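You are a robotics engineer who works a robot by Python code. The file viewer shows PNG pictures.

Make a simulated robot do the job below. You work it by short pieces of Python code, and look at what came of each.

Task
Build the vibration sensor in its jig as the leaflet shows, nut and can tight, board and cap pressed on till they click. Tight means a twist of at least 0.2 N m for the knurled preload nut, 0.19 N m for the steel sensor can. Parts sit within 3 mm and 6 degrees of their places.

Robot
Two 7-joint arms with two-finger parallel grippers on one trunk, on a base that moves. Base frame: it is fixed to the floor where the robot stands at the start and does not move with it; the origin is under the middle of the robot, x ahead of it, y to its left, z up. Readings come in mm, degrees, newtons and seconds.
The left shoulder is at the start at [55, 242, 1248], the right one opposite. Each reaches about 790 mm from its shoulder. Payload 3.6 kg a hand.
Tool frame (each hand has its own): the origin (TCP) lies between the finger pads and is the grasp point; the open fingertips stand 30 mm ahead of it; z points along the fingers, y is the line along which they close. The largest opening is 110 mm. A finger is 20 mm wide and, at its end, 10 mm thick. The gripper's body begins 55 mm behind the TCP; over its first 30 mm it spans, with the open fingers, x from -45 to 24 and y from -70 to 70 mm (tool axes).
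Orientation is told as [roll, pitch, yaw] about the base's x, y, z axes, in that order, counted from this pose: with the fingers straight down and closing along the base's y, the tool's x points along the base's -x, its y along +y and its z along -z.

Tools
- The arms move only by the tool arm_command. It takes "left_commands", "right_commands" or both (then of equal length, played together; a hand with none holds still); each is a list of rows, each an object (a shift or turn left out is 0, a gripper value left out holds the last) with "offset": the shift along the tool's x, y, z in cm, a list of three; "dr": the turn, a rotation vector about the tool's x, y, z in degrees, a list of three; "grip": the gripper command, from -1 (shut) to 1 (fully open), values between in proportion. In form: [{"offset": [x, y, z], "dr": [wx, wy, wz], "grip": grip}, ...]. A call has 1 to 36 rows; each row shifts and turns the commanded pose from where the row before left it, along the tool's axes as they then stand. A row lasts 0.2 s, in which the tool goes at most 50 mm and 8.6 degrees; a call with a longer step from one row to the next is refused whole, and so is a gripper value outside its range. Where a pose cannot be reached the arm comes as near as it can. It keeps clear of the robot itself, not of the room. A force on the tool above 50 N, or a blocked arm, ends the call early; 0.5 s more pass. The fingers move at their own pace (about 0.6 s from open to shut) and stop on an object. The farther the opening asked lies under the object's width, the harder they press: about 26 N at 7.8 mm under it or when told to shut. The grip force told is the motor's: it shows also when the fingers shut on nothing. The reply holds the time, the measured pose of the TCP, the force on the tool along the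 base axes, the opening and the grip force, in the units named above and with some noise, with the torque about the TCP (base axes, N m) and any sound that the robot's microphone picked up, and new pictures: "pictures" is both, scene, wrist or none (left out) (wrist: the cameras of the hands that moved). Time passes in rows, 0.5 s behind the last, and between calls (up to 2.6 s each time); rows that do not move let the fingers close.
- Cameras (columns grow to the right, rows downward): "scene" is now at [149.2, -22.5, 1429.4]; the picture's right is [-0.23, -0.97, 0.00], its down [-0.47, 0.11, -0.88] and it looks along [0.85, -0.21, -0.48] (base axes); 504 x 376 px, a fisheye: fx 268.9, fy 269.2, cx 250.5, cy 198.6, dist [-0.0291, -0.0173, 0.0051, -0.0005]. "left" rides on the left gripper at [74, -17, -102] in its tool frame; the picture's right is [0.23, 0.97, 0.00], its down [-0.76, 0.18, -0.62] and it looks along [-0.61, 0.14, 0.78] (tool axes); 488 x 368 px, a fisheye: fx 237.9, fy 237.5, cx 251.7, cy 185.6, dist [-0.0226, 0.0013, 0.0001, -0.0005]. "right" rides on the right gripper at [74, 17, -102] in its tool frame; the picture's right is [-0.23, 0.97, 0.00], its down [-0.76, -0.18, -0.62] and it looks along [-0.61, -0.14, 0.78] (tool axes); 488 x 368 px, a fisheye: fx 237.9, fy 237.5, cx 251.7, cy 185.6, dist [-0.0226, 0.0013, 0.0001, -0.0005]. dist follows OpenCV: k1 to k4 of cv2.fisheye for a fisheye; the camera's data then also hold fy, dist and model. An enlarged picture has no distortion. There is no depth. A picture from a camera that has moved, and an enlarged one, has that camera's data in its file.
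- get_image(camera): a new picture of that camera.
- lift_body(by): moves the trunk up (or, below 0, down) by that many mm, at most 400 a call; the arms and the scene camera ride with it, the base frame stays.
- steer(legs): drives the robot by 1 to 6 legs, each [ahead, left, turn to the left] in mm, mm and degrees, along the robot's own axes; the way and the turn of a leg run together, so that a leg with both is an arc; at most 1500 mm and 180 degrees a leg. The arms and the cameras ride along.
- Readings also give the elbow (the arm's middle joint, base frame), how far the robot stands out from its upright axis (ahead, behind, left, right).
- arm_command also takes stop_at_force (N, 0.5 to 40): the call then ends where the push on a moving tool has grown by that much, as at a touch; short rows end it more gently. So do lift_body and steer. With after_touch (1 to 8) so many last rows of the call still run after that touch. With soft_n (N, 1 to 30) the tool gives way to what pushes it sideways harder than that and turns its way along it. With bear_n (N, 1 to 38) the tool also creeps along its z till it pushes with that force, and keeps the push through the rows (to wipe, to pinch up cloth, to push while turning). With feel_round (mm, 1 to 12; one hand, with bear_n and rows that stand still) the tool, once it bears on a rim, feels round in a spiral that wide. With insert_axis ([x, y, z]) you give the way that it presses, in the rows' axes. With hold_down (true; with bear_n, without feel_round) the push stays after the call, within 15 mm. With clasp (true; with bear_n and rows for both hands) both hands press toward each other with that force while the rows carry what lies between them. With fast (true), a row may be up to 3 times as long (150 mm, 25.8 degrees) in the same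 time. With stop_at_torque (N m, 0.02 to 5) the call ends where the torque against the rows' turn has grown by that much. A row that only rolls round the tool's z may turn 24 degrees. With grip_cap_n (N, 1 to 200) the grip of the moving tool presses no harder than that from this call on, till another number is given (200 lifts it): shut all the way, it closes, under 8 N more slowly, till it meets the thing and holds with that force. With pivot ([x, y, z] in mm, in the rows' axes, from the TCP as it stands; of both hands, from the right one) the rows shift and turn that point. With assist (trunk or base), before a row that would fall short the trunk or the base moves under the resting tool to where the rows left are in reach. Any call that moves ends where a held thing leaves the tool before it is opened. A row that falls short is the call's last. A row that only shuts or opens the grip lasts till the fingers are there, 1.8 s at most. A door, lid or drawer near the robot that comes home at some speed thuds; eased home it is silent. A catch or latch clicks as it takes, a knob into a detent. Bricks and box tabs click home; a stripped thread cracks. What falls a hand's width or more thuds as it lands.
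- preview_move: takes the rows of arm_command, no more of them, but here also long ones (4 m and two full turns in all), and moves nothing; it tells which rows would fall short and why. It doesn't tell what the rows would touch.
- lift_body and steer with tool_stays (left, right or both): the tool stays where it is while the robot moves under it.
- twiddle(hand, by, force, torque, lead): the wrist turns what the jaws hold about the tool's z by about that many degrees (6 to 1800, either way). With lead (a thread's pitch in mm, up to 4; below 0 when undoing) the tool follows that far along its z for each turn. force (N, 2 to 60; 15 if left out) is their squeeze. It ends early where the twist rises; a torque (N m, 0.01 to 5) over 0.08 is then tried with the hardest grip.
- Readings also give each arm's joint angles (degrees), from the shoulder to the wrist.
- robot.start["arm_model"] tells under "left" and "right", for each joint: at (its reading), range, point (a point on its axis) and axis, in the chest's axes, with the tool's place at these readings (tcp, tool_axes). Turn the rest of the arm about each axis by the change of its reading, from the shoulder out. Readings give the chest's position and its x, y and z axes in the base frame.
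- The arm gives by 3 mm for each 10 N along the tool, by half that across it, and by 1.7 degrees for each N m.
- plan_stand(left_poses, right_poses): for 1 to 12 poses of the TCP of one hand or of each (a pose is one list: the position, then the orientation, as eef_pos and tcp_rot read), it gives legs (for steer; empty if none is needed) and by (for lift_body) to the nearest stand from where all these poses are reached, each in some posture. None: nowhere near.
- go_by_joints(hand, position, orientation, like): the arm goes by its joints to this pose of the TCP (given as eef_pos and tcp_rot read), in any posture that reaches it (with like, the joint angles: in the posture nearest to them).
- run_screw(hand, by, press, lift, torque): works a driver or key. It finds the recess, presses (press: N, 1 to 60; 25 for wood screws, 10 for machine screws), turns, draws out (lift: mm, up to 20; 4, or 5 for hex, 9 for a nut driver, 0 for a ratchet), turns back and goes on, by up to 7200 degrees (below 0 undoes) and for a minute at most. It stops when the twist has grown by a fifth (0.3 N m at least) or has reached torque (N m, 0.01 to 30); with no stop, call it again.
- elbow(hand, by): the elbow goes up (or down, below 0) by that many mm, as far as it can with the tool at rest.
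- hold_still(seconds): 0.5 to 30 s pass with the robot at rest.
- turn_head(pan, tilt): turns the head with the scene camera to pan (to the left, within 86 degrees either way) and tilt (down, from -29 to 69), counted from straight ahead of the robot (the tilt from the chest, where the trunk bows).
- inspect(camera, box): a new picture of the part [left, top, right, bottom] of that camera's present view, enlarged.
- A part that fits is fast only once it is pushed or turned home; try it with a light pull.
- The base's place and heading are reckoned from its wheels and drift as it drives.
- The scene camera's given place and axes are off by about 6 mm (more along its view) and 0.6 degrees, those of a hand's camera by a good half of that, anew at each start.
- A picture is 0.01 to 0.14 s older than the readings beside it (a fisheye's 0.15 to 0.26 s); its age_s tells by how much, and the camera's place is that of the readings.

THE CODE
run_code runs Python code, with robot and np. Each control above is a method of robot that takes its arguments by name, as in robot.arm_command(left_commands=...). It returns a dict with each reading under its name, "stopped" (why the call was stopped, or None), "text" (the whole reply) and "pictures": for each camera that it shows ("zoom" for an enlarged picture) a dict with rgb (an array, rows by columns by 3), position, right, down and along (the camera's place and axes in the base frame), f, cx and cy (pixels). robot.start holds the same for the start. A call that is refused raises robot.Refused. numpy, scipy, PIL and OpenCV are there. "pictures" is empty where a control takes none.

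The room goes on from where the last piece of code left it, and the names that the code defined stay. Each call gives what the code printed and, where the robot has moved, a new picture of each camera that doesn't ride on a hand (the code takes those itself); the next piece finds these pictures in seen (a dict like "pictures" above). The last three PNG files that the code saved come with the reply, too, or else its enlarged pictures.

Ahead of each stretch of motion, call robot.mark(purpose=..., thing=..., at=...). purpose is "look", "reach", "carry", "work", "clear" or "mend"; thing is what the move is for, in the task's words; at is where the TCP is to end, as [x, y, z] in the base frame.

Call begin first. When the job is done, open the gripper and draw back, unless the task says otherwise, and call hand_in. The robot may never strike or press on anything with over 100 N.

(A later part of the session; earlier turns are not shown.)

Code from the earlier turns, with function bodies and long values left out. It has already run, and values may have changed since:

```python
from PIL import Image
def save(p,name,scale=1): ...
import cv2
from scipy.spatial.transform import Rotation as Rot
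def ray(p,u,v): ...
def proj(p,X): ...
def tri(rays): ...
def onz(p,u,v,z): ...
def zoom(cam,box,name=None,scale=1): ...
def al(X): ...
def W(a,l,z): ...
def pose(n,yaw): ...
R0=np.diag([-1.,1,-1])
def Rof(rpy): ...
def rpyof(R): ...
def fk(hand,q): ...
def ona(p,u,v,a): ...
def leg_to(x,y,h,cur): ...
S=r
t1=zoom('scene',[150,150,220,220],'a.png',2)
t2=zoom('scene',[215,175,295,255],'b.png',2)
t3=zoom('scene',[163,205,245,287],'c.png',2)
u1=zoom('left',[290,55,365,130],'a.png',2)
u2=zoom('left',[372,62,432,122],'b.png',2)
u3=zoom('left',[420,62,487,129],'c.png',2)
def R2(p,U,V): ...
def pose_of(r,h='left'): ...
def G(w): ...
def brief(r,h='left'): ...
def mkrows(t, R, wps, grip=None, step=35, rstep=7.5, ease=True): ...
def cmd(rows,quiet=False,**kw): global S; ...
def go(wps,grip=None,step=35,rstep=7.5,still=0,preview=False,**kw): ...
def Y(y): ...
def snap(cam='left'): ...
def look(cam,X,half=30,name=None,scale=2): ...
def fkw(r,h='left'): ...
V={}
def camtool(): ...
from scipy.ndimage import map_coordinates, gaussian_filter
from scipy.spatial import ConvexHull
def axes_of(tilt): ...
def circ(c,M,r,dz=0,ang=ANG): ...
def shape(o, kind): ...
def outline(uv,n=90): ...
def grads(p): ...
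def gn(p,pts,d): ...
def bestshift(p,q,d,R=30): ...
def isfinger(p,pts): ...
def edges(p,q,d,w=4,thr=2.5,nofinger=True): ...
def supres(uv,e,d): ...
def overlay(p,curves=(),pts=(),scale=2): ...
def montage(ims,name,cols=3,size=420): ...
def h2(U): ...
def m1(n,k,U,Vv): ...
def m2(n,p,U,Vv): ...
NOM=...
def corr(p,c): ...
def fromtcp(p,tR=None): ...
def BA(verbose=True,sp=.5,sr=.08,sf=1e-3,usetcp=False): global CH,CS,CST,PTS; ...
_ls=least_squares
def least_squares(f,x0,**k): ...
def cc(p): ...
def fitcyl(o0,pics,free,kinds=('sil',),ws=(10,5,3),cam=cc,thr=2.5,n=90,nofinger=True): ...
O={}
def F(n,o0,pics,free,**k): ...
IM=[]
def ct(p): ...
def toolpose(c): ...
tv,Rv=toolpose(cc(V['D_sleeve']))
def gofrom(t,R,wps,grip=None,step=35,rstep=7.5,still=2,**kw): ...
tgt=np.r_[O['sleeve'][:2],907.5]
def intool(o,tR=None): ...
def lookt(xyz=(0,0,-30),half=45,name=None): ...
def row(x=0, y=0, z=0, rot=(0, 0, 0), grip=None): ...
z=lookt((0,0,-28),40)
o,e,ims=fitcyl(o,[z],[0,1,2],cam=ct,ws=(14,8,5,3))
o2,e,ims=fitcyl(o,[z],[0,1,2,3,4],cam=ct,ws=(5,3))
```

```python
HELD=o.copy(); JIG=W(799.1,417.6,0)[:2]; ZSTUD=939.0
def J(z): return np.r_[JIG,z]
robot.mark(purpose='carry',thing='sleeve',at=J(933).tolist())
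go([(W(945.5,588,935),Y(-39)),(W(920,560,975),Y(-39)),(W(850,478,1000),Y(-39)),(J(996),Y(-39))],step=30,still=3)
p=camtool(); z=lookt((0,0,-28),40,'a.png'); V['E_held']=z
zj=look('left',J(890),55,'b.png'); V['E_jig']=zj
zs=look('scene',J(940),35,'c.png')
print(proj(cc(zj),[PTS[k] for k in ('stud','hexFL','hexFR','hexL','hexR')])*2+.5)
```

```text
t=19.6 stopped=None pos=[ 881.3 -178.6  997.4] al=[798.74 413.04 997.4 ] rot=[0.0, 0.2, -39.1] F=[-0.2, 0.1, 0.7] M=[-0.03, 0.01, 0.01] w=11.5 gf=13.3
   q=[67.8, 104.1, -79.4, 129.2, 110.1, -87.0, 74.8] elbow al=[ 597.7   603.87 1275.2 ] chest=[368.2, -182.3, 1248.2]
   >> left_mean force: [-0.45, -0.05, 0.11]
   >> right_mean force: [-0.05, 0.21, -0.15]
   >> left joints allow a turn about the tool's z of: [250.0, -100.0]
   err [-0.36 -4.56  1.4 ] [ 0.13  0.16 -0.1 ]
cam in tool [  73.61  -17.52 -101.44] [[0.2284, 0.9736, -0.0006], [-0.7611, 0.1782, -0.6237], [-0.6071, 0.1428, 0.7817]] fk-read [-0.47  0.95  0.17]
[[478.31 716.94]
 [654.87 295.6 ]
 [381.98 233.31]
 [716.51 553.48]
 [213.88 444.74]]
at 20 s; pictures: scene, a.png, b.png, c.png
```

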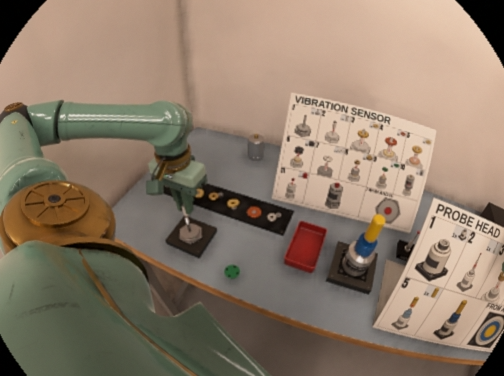

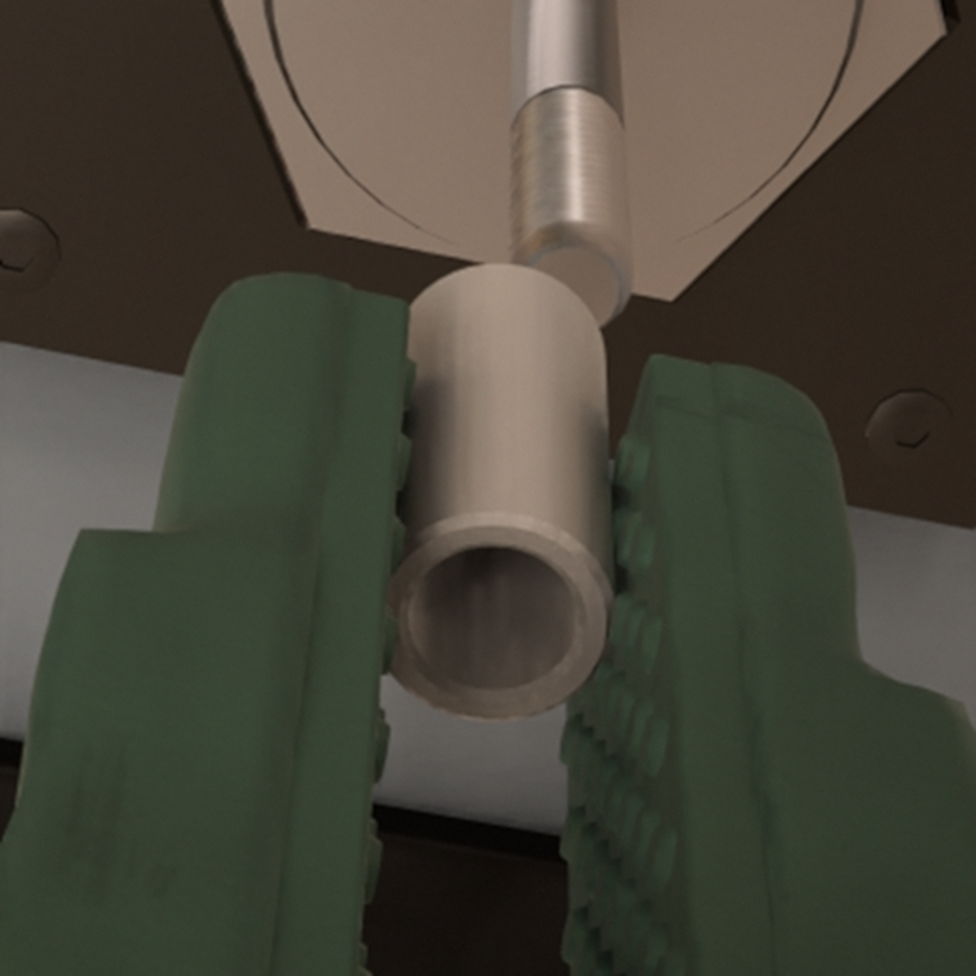

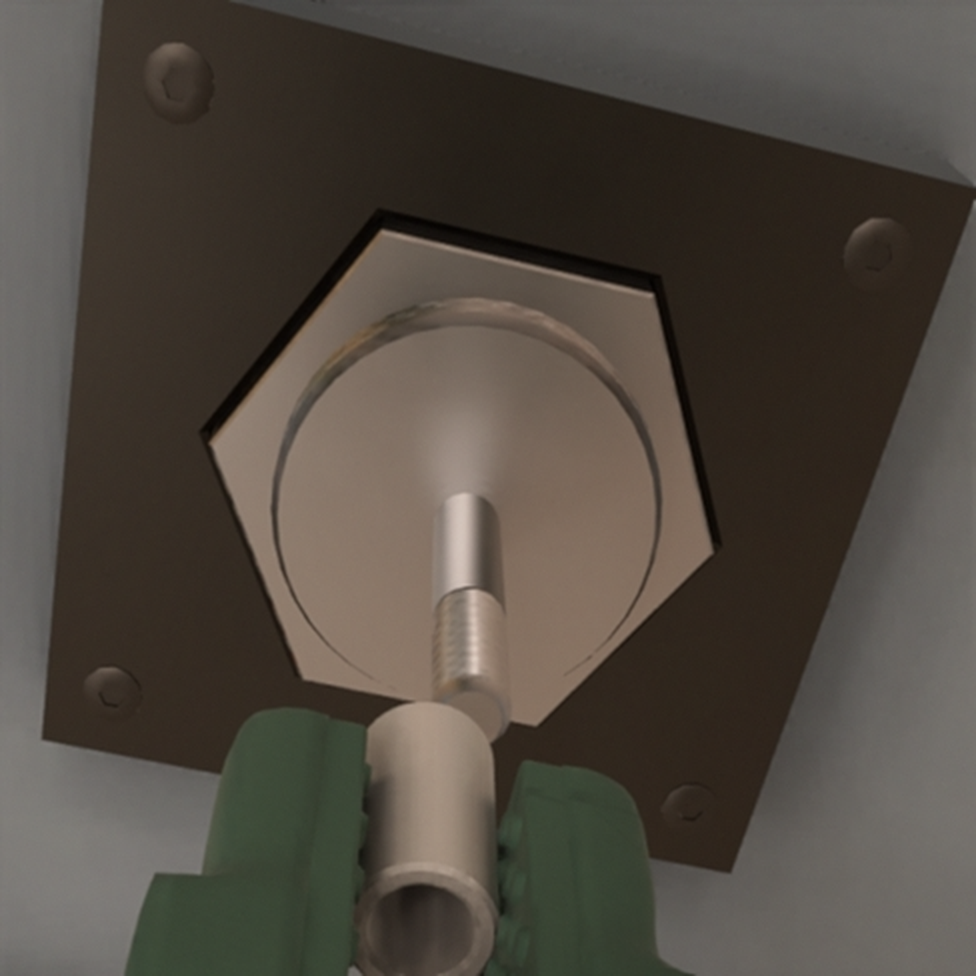

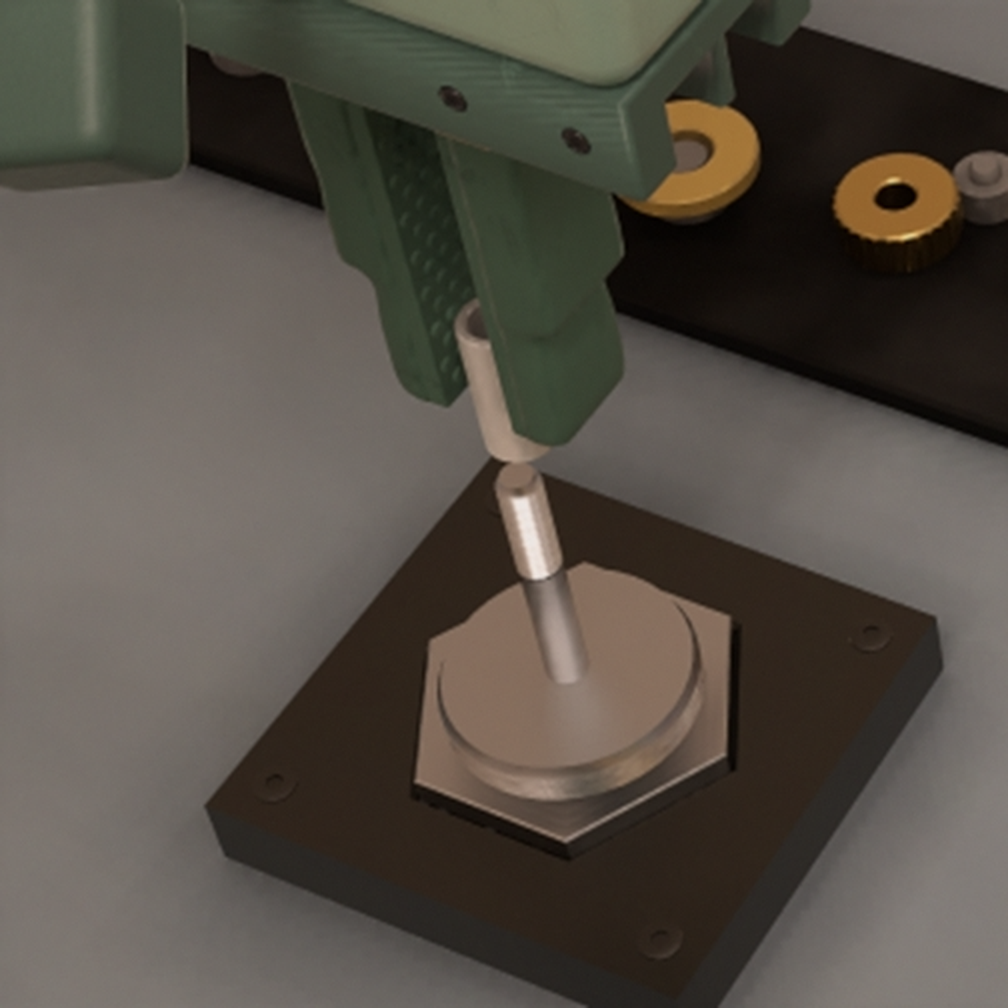

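```python
from matplotlib.path import Path as MPath
```

```text
Traceback (most recent call last):
  File "code26", line 1, in <module>
    from matplotlib.path import Path as MPath
ModuleNotFoundError: No module named 'matplotlib'
at 20 s; pictures: none, as the robot has not moved
```

```python
V['E_sc']=zs
JM=dict(yaw=-38.8+0.55,pc=W(795.0,417.5,0)[:2],pa=49.8,pl=49.8,pz=874.0,hx=0.,hy=0.,hyaw=0.,hR=32.2,hz=877.3,br=22.8,bz=887.1,sz=938.0,sr=4.0)
def jc(M): return JIG+np.array([M['hx'],M['hy']])
def jigshapes(M):
    y=np.radians(M['yaw']); a=np.array([np.cos(y),np.sin(y)]); l=np.array([-a[1],a[0]])
    plate=np.array([np.r_[JIG+a*i*M['pa']+l*j*M['pl'],M['pz']] for i,j in ((1,1),(1,-1),(-1,-1),(-1,1))])
    an=y+np.radians(M['hyaw']+30+60*np.arange(6)); c=jc(M)
    hexa=np.stack([c[0]+M['hR']*np.cos(an),c[1]+M['hR']*np.sin(an),np.full(6,M['hz'])],1)
    I=np.eye(3)
    return dict(plate=plate,hex=hexa,boss=circ(np.r_[c,M['bz']],I,M['br']),stud=np.vstack([circ(np.r_[c,M['sz']-1],I,M['sr']),circ(np.r_[c,M['sz']],I,M['sr']-1),circ(np.r_[c,M['bz']],I,M['sr'])]))
def inside(uv,pts,margin=4):
    h=ConvexHull(uv); return np.all(pts@h.equations[:,:2].T+h.equations[:,2]<margin,1)
def moved(c,x):
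    q=dict(c); Rr=Rot.from_rotvec(np.radians(x[3:6])).as_matrix(); piv=J(900)
    q['position']=piv+Rr@(c['position']-piv)+x[:3]
    for k in ('right','down','along'): q[k]=Rr@c[k]
    return q
def cam0(p): return corr(p,CS) if p['cam']=='scene' else corr(fromtcp(p),CH)
def jedges(p,c,M,w,occ=(),use=('plate','hex','boss','stud')):
    out=[]; sh=jigshapes(M)
    for k in use:
        q,d=outline(proj(c,sh[k]),dict(plate=120,hex=120,boss=60,stud=70)[k]); e,d=edges(p,q,d,w,2.0,False)
        if not len(e): continue
        ok=~(isfinger(p,e+4*d)|isfinger(p,e-4*d))
        for uv in occ: ok&=~inside(uv,e)
        if k!='stud' and 'stud' in use: ok&=~inside(proj(c,sh['stud']),e)
        if k=='plate':  # only edges that stand against the table
            g=p['rgb'].astype(float).mean(2); v=lambda P_: map_coordinates(g,[P_[:,1],P_[:,0]],order=1,mode='nearest')
            low=sh['plate']-[0,0,14]; ok&=(v(e+4*d)>v(e-4*d)+20)&((proj(c,low)@d.T).max(0)<(proj(c,sh['plate'])@d.T).max(0))
        if ok.any(): out.append((k,e[ok],d[ok]))
    return out
def polyres(uv,e,d):
    sg=np.roll(uv,-1,0)-uv; n=np.stack([sg[:,1],-sg[:,0]],1); n/=np.linalg.norm(n,axis=1)[:,None]
    if np.sum((uv-uv.mean(0))*n)<0: n=-n
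    i=(d@n.T).argmax(1); return np.sum((e-uv[i])*n[i],1)
def jres(c,M,ed):
    sh=jigshapes(M); return np.concatenate([(polyres if k in('plate','hex') else supres)(proj(c,sh[k]),e,d) for k,e,d in ed])
def jigpose(p,occ=(),use=('plate','hex','boss','stud'),ws=(10,5,3,2),c=None,sr=.2,sp=2.):
    c=cam0(p) if c is None else c; x=np.zeros(6)
    for w in ws:
        ed=jedges(p,moved(c,x),JM,w,occ,use)
        sol=_ls(lambda x: np.r_[jres(moved(c,x),JM,ed),x/[sp,sp,sp,sr,sr,sr]*.5,x[3:]/sr*.5,x[3:]/sr*.5],x,loss='cauchy',f_scale=max(w/5,.5)); x=sol.x
    c=moved(c,x); im=overlay(p,[outline(proj(c,s_),80)[0] for k,s_ in jigshapes(JM).items() if k in use],[e for k,e,d in ed])
    return c,x,float(np.median(np.abs(sol.fun))),im
JM['pa']=46.0
heldocc=lambda p,o:[proj(ct(p),shape(o,'sil'))]
pics=[V['E_jig'],V['E_held'],V['B_stud'],t3,V['E_sc'],V['C_stud']]; occs=[heldocc(pics[0],HELD),heldocc(pics[1],HELD),(),(),(),()]
cs0=[cam0(p) for p in pics]; grp=[0,0,1,2,3,4]; X=np.zeros((5,6)); keys=['pa','pl','hx','hy','hyaw','hR','hz','br','bz','sz','sr']
for w in (10,6,3,2):
    eds=[jedges(p,moved(c,X[g]),JM,w,oc) for p,c,g,oc in zip(pics,cs0,grp,occs)]
    def res(x):
        M=dict(JM); M.update(zip(keys,x[30:])); X=x[:30].reshape(5,6)
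        return np.concatenate([jres(moved(c,X[g]),M,ed) for c,g,ed in zip(cs0,grp,eds)]+[(X/[1,1,1,.15,.15,.15]).ravel()*.5]*2)
    sol=_ls(res,np.r_[X.ravel(),[JM[k] for k in keys]],loss='cauchy',f_scale=max(w/5,.5),max_nfev=25); X=sol.x[:30].reshape(5,6); JM.update(zip(keys,sol.x[30:]))
print({k:round(JM[k],2) for k in keys},np.median(np.abs(sol.fun))); print(X)
montage([overlay(p,[outline(proj(moved(c,X[g]),s_),80)[0] for s_ in jigshapes(JM).values()],[e for k,e,d in ed]) for p,c,g,ed in zip(pics,cs0,grp,eds)],'a.png',3,640)
tv,Rv=toolpose(moved(cs0[0],X[0])); print(al(tv),rpyof(Rv))
```

```text
{'pa': np.float64(45.7), 'pl': np.float64(49.9), 'hx': np.float64(-0.17), 'hy': np.float64(0.14), 'hyaw': np.float64(0.03), 'hR': np.float64(32.25), 'hz': np.float64(877.35), 'br': np.float64(22.7), 'bz': np.float64(887.15), 'sz': np.float64(939.69), 'sr': np.float64(3.93)} 0.22189673214239825
[[-0.31  0.15  0.65  0.31  0.18  0.2 ]
 [ 0.15 -0.85  0.09  0.   -0.    0.07]
 [ 0.01  0.06 -0.06  0.15  0.04  0.02]
 [ 0.12  0.79 -0.31  0.11  0.07  0.07]
 [ 0.09 -0.12  0.36 -0.01 -0.    0.07]]
[798.99 412.75 998.04] [  0.12   0.53 -38.9 ]
at 20 s; pictures: a.png
```

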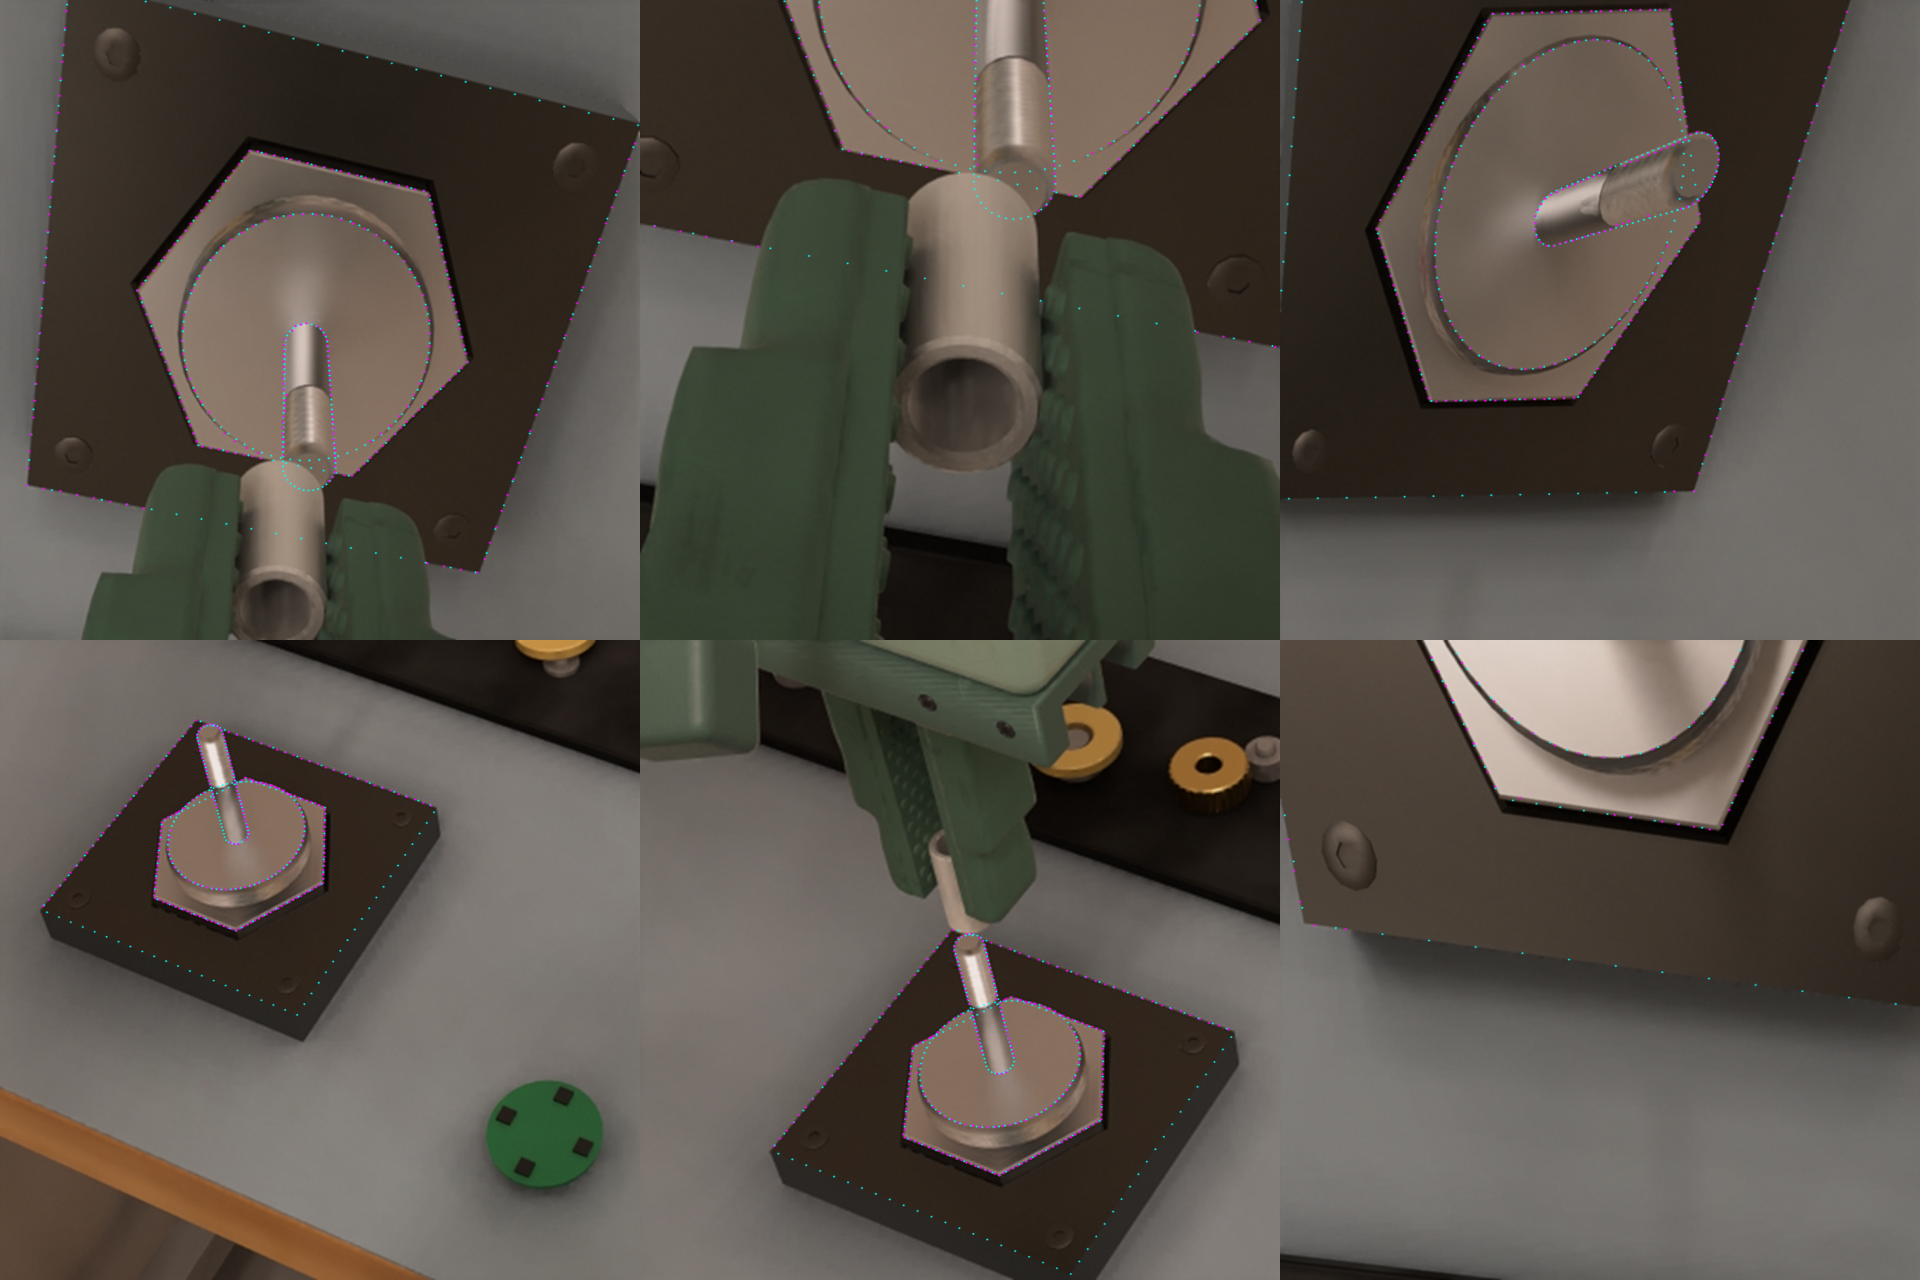

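```python
def inworld(o,tR):
    t,R=tR; Ru=R@R0; o=np.array(o,float); n=Ru@axes_of(o[3:5])[:,2]; o[:3]=t+Ru@o[:3]
    ax=np.cross([0,0,1],n); o[3:5]=np.degrees(ax/max(np.linalg.norm(ax),1e-9)*np.arccos(np.clip(n[2],-1,1)))[:2]; return o
def bottom(o): return np.array(o[:3])-axes_of(o[3:5])[:,2]*o[6]
def setpose(p,c): p['pose']={k:c[k] for k in ('position','right','down','along')}
STACK=[]
def survey(held=None,use=('plate','hex','boss','stud'),name='a.png',ws=(10,5,3,2),hz=None,half=40):
    zj=look('left',J(890),58 if S['left_eef_pos'][2]>960 else 70); zs=look('scene',J(925),33); zh=lookt((0,0,-28) if hz is None else (0,0,hz),half)
    oc=lambda c:[proj(c,shape(o,'sil')) for o in STACK]
    c,x,e,im=jigpose(zj,(heldocc(zj,held) if held is not None else [])+oc(cam0(zj)),use,ws); setpose(zj,c); setpose(zh,c); tv,Rv=toolpose(c)
    print('tool by hand camera',al(tv),rpyof(Rv),'minus reading',al(tv-pose_of(S)[0]),'fit',round(e,2))
    ow=None if held is None else inworld(held,(tv,Rv))
    c2,x2,e2,im2=jigpose(zs,([proj(cam0(zs),shape(ow,'sil'))] if held is not None else [])+oc(cam0(zs)),use,ws); setpose(zs,c2)
    if held is not None:
        print('held bottom minus stud tip',al(bottom(ow)-np.r_[jc(JM),JM['sz']]),'tilt',ow[3:5])
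        im3=overlay(zh,[outline(proj(cc(zh),shape(ow,'sil')),60)[0]]); im4=overlay(zs,[outline(proj(c2,shape(ow,'sil')),30)[0]])
    else: im3=overlay(zh); im4=overlay(zs)
    montage([im,im2,im3,im4],name,2,800)
    return dict(zj=zj,zs=zs,zh=zh,t=tv,R=Rv,ow=ow)
Q=survey(HELD)
for free in ([0,1,2],[0,1,2,3,4]):
    o2,e,ims=fitcyl(Q['ow'],[Q['zh'],Q['zs']],free,ws=(4,3,2)); print(al(bottom(o2)-np.r_[jc(JM),JM['sz']]),o2[3:5],e,intool(o2,(Q['t'],Q['R'])))
montage(ims,'b.png',2,600)
```

```text
tool by hand camera [798.79 412.74 998.06] [  0.14   0.44 -38.89] minus reading [ 0.05 -0.3   0.66] fit 0.23
held bottom minus stud tip [-0.43 -4.62 13.49] tilt [0.26 0.74]
[-0.77 -4.69 14.18] [0.26 0.74] 0.3639644626681502 [ -0.2    0.26 -16.23  -0.4    0.3    6.24  27.97   4.3 ]
[-0.81 -4.66 14.43] [ 0.25 -0.7 ] 0.20987577570542726 [ -0.79  -0.14 -15.98   0.49  -0.83   6.24  27.97   4.3 ]
at 20 s; pictures: a.png, b.png
```

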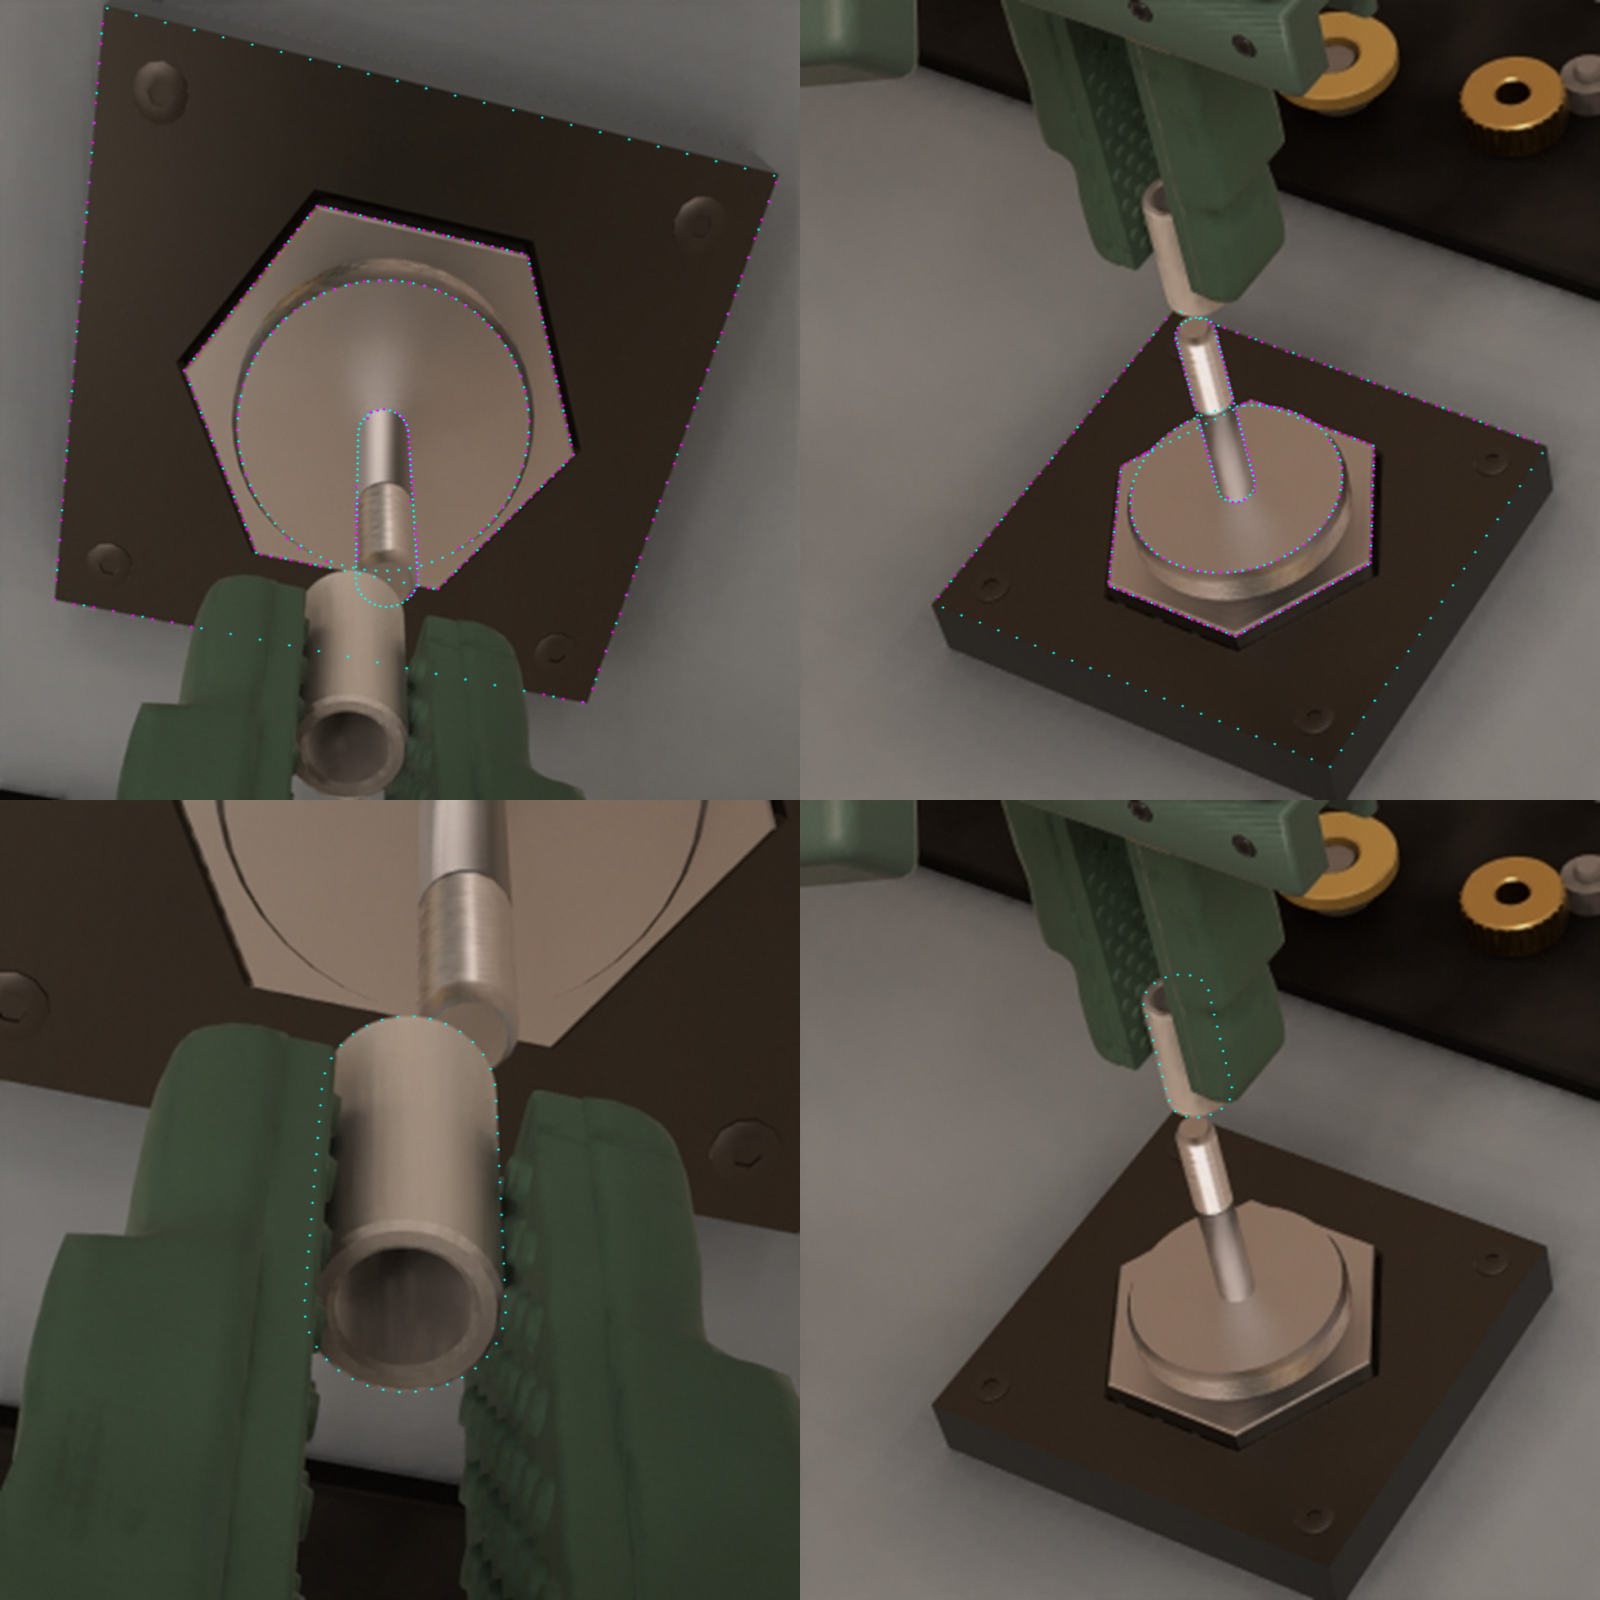

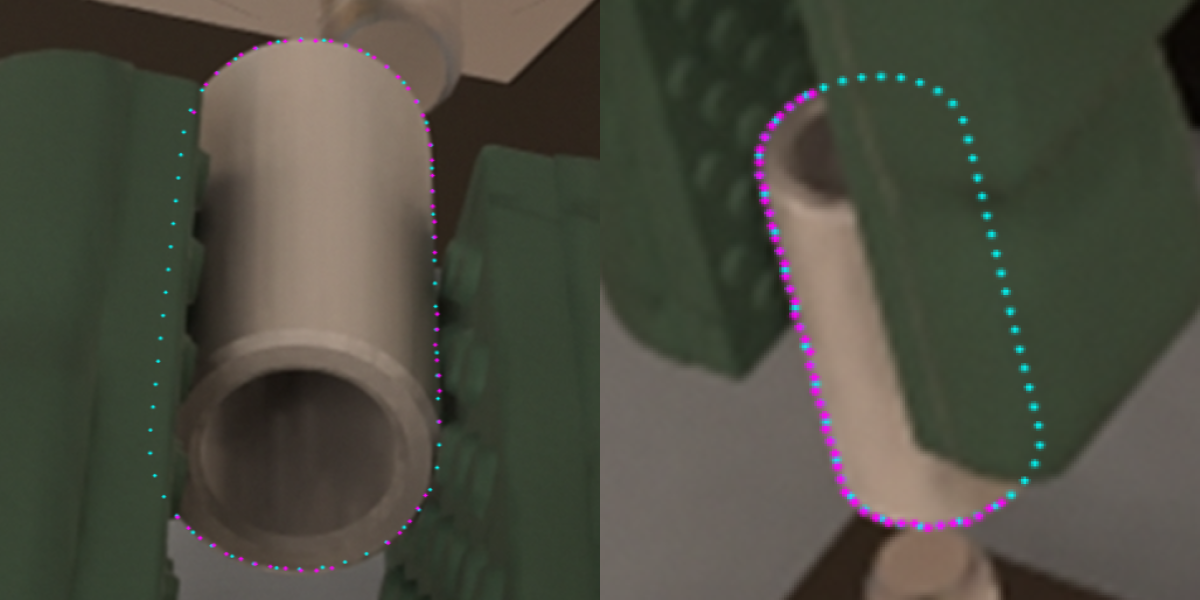

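```python
HELD=intool(o2,(Q['t'],Q['R']))
def nudge(da,dl,dz,n=3,still=3,rot=(0,0,0),grip=None,**kw):
    # shift along the table's axes, turn about the base axes
    t,R=pose_of(S); d=R.T@W(da,dl,dz)/10/n; w=R.T@np.array(rot,float)/n
    rows=[{'offset':d.tolist(),'dr':w.tolist()} for _ in range(n)]
    if grip is not None:
        for r_ in rows: r_['grip']=grip
    return cmd(rows+[{} for _ in range(still)],**kw)
nudge(0.8,3.8,-11.3,n=4)
Q=survey(HELD)
```

```text
t=21.1 stopped=None pos=[ 884.2 -173.6  985.6] al=[797.87 418.75 985.6 ] rot=[0.0, 0.2, -39.1] F=[0.5, 0.0, -0.1] M=[0.03, 0.0, -0.02] w=11.5 gf=12.8
   q=[66.9, 104.1, -81.3, 128.2, 107.6, -84.0, 72.9] elbow al=[ 597.7   603.87 1275.2 ] chest=[368.2, -182.3, 1248.2]
   >> left_mean force: [0.14, -0.03, 0.08]
   >> right_mean force: [0.1, 0.31, -0.69]
   >> left joints allow a turn about the tool's z of: [240.0, -100.0]
tool by hand camera [798.96 418.55 985.5 ] [  0.05   0.34 -38.88] minus reading [ 1.09 -0.2  -0.1 ] fit 0.21
held bottom minus stud tip [-0.57  1.08  1.87] tilt [ 0.12 -0.72]
at 21 s; pictures: scene, a.png
```

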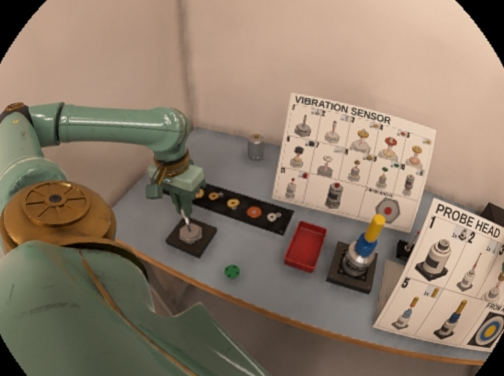

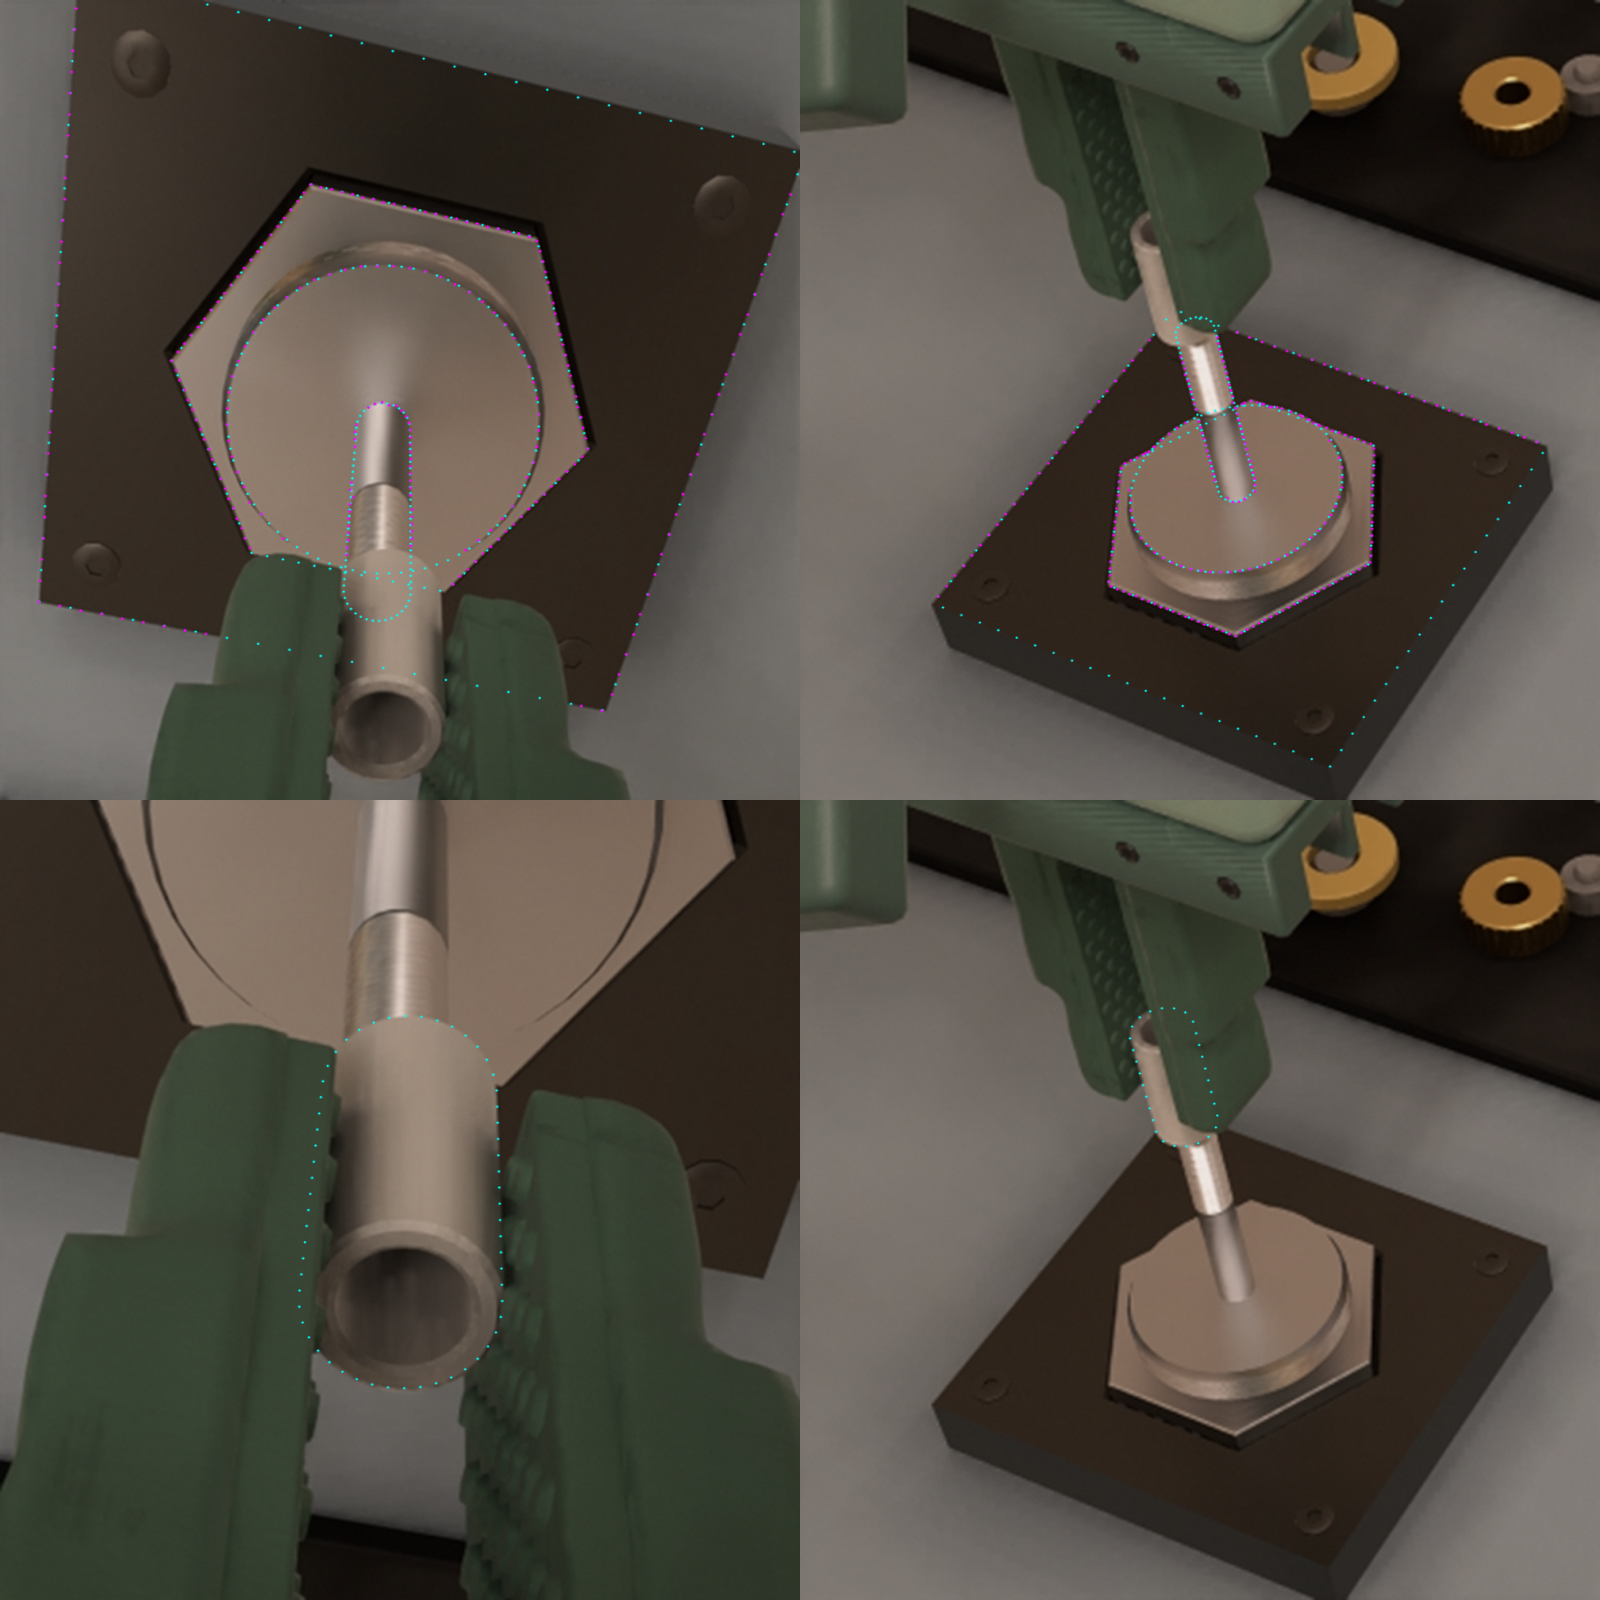

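```python
def trow(da=0,dl=0,dz=0,rot=(0,0,0),grip=None):
    t,R=pose_of(S); r_={'offset':(R.T@W(da,dl,dz)/10).tolist(),'dr':(R.T@np.array(rot,float)).tolist()}
    if grip is not None: r_['grip']=grip
    return r_
cmd([trow(0.5,-0.9,-0.3),trow(0,0,-0.5),trow(0,0,-1),trow(0,0,-1),trow(0,0,-1),trow(0,0,-1),trow(0,0,-1),{},{}],stop_at_force=4)
Q=survey(HELD)
```

```text
t=23.0 stopped=stopped in row 7 (left hand): the force on the tool changed by as much as was asked; the commanded pose now lies on the row's line, as far along as the tool got pos=[ 886.1 -174.2  983.6] al=[799.73 419.47 983.6 ] rot=[0.0, 0.2, -39.1] F=[-0.5, -0.3, 0.2] M=[0.02, 0.03, -0.01] w=11.5 gf=13.1
   q=[66.6, 103.7, -81.5, 127.9, 107.2, -83.6, 72.8] elbow al=[ 598.7   603.27 1274.1 ] chest=[368.0, -182.3, 1248.2]
   >> left joints allow a turn about the tool's z of: [240.0, -100.0]
   >> stopped in row 7 (left hand): the force on the tool changed by as much as was asked; the commanded pose now lies on the row's line, as far along as the tool got
tool by hand camera [799.82 417.87 982.67] [  0.13   0.42 -38.92] minus reading [ 0.1  -1.6  -0.93] fit 0.24
held bottom minus stud tip [ 0.23  0.47 -0.96] tilt [ 0.23 -0.71]
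at 23 s; pictures: scene, a.png
```

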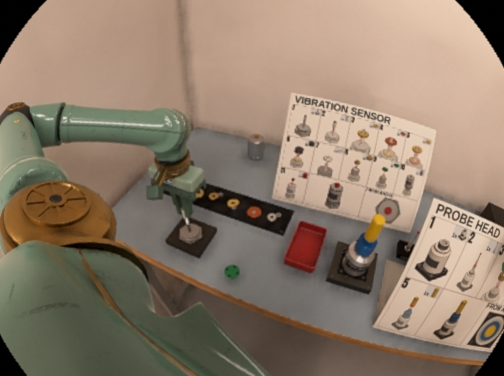

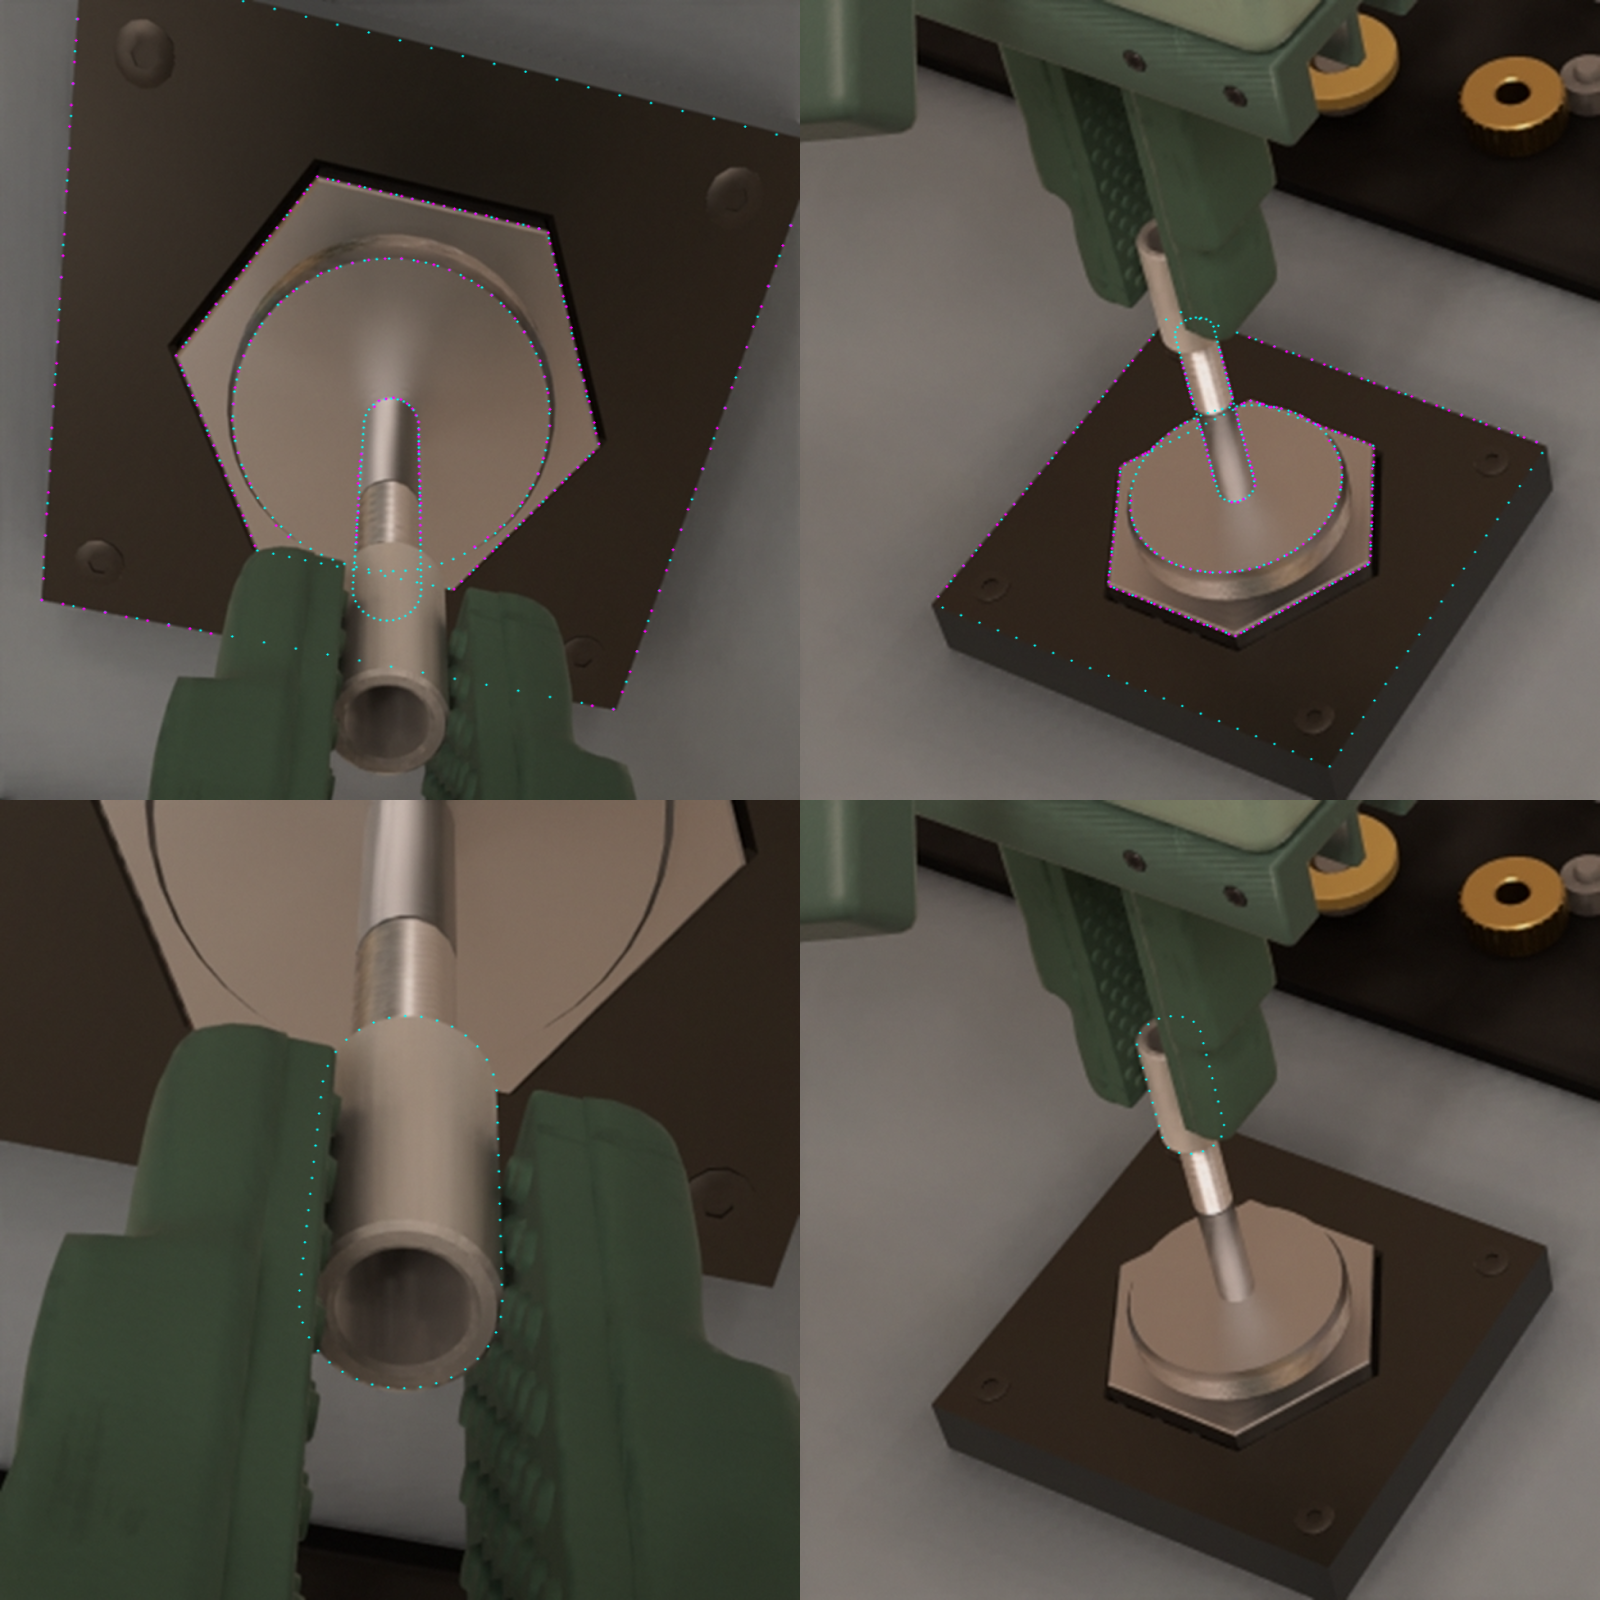

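```python
cmd([trow(-0.25,-0.5,0),{},trow(0,0,-0.5),trow(0,0,-1),trow(0,0,-1),trow(0,0,-1.5),trow(0,0,-2),{},{}],stop_at_force=4)
Q=survey(HELD)
```

```text
t=25.0 stopped=None pos=[ 884.5 -174.3  976.8] al=[798.54 418.39 976.8 ] rot=[0.0, 0.2, -39.1] F=[-1.0, 0.4, -0.4] M=[0.01, 0.01, 0.0] w=11.5 gf=13.3
   q=[66.1, 103.3, -82.2, 127.5, 105.9, -82.2, 72.6] elbow al=[ 601.41  601.98 1273.7 ] chest=[368.1, -182.3, 1248.2]
   >> left_mean force: [0.12, -0.04, -0.21]
   >> right_mean force: [-0.3, 0.38, 0.2]
   >> left joints allow a turn about the tool's z of: [240.0, -100.0]
tool by hand camera [800.14 417.4  976.09] [  0.38   0.45 -38.91] minus reading [ 1.6  -0.99 -0.71] fit 0.26
held bottom minus stud tip [ 0.52  0.19 -7.54] tilt [ 0.45 -0.84]
at 25 s; pictures: scene, a.png
```

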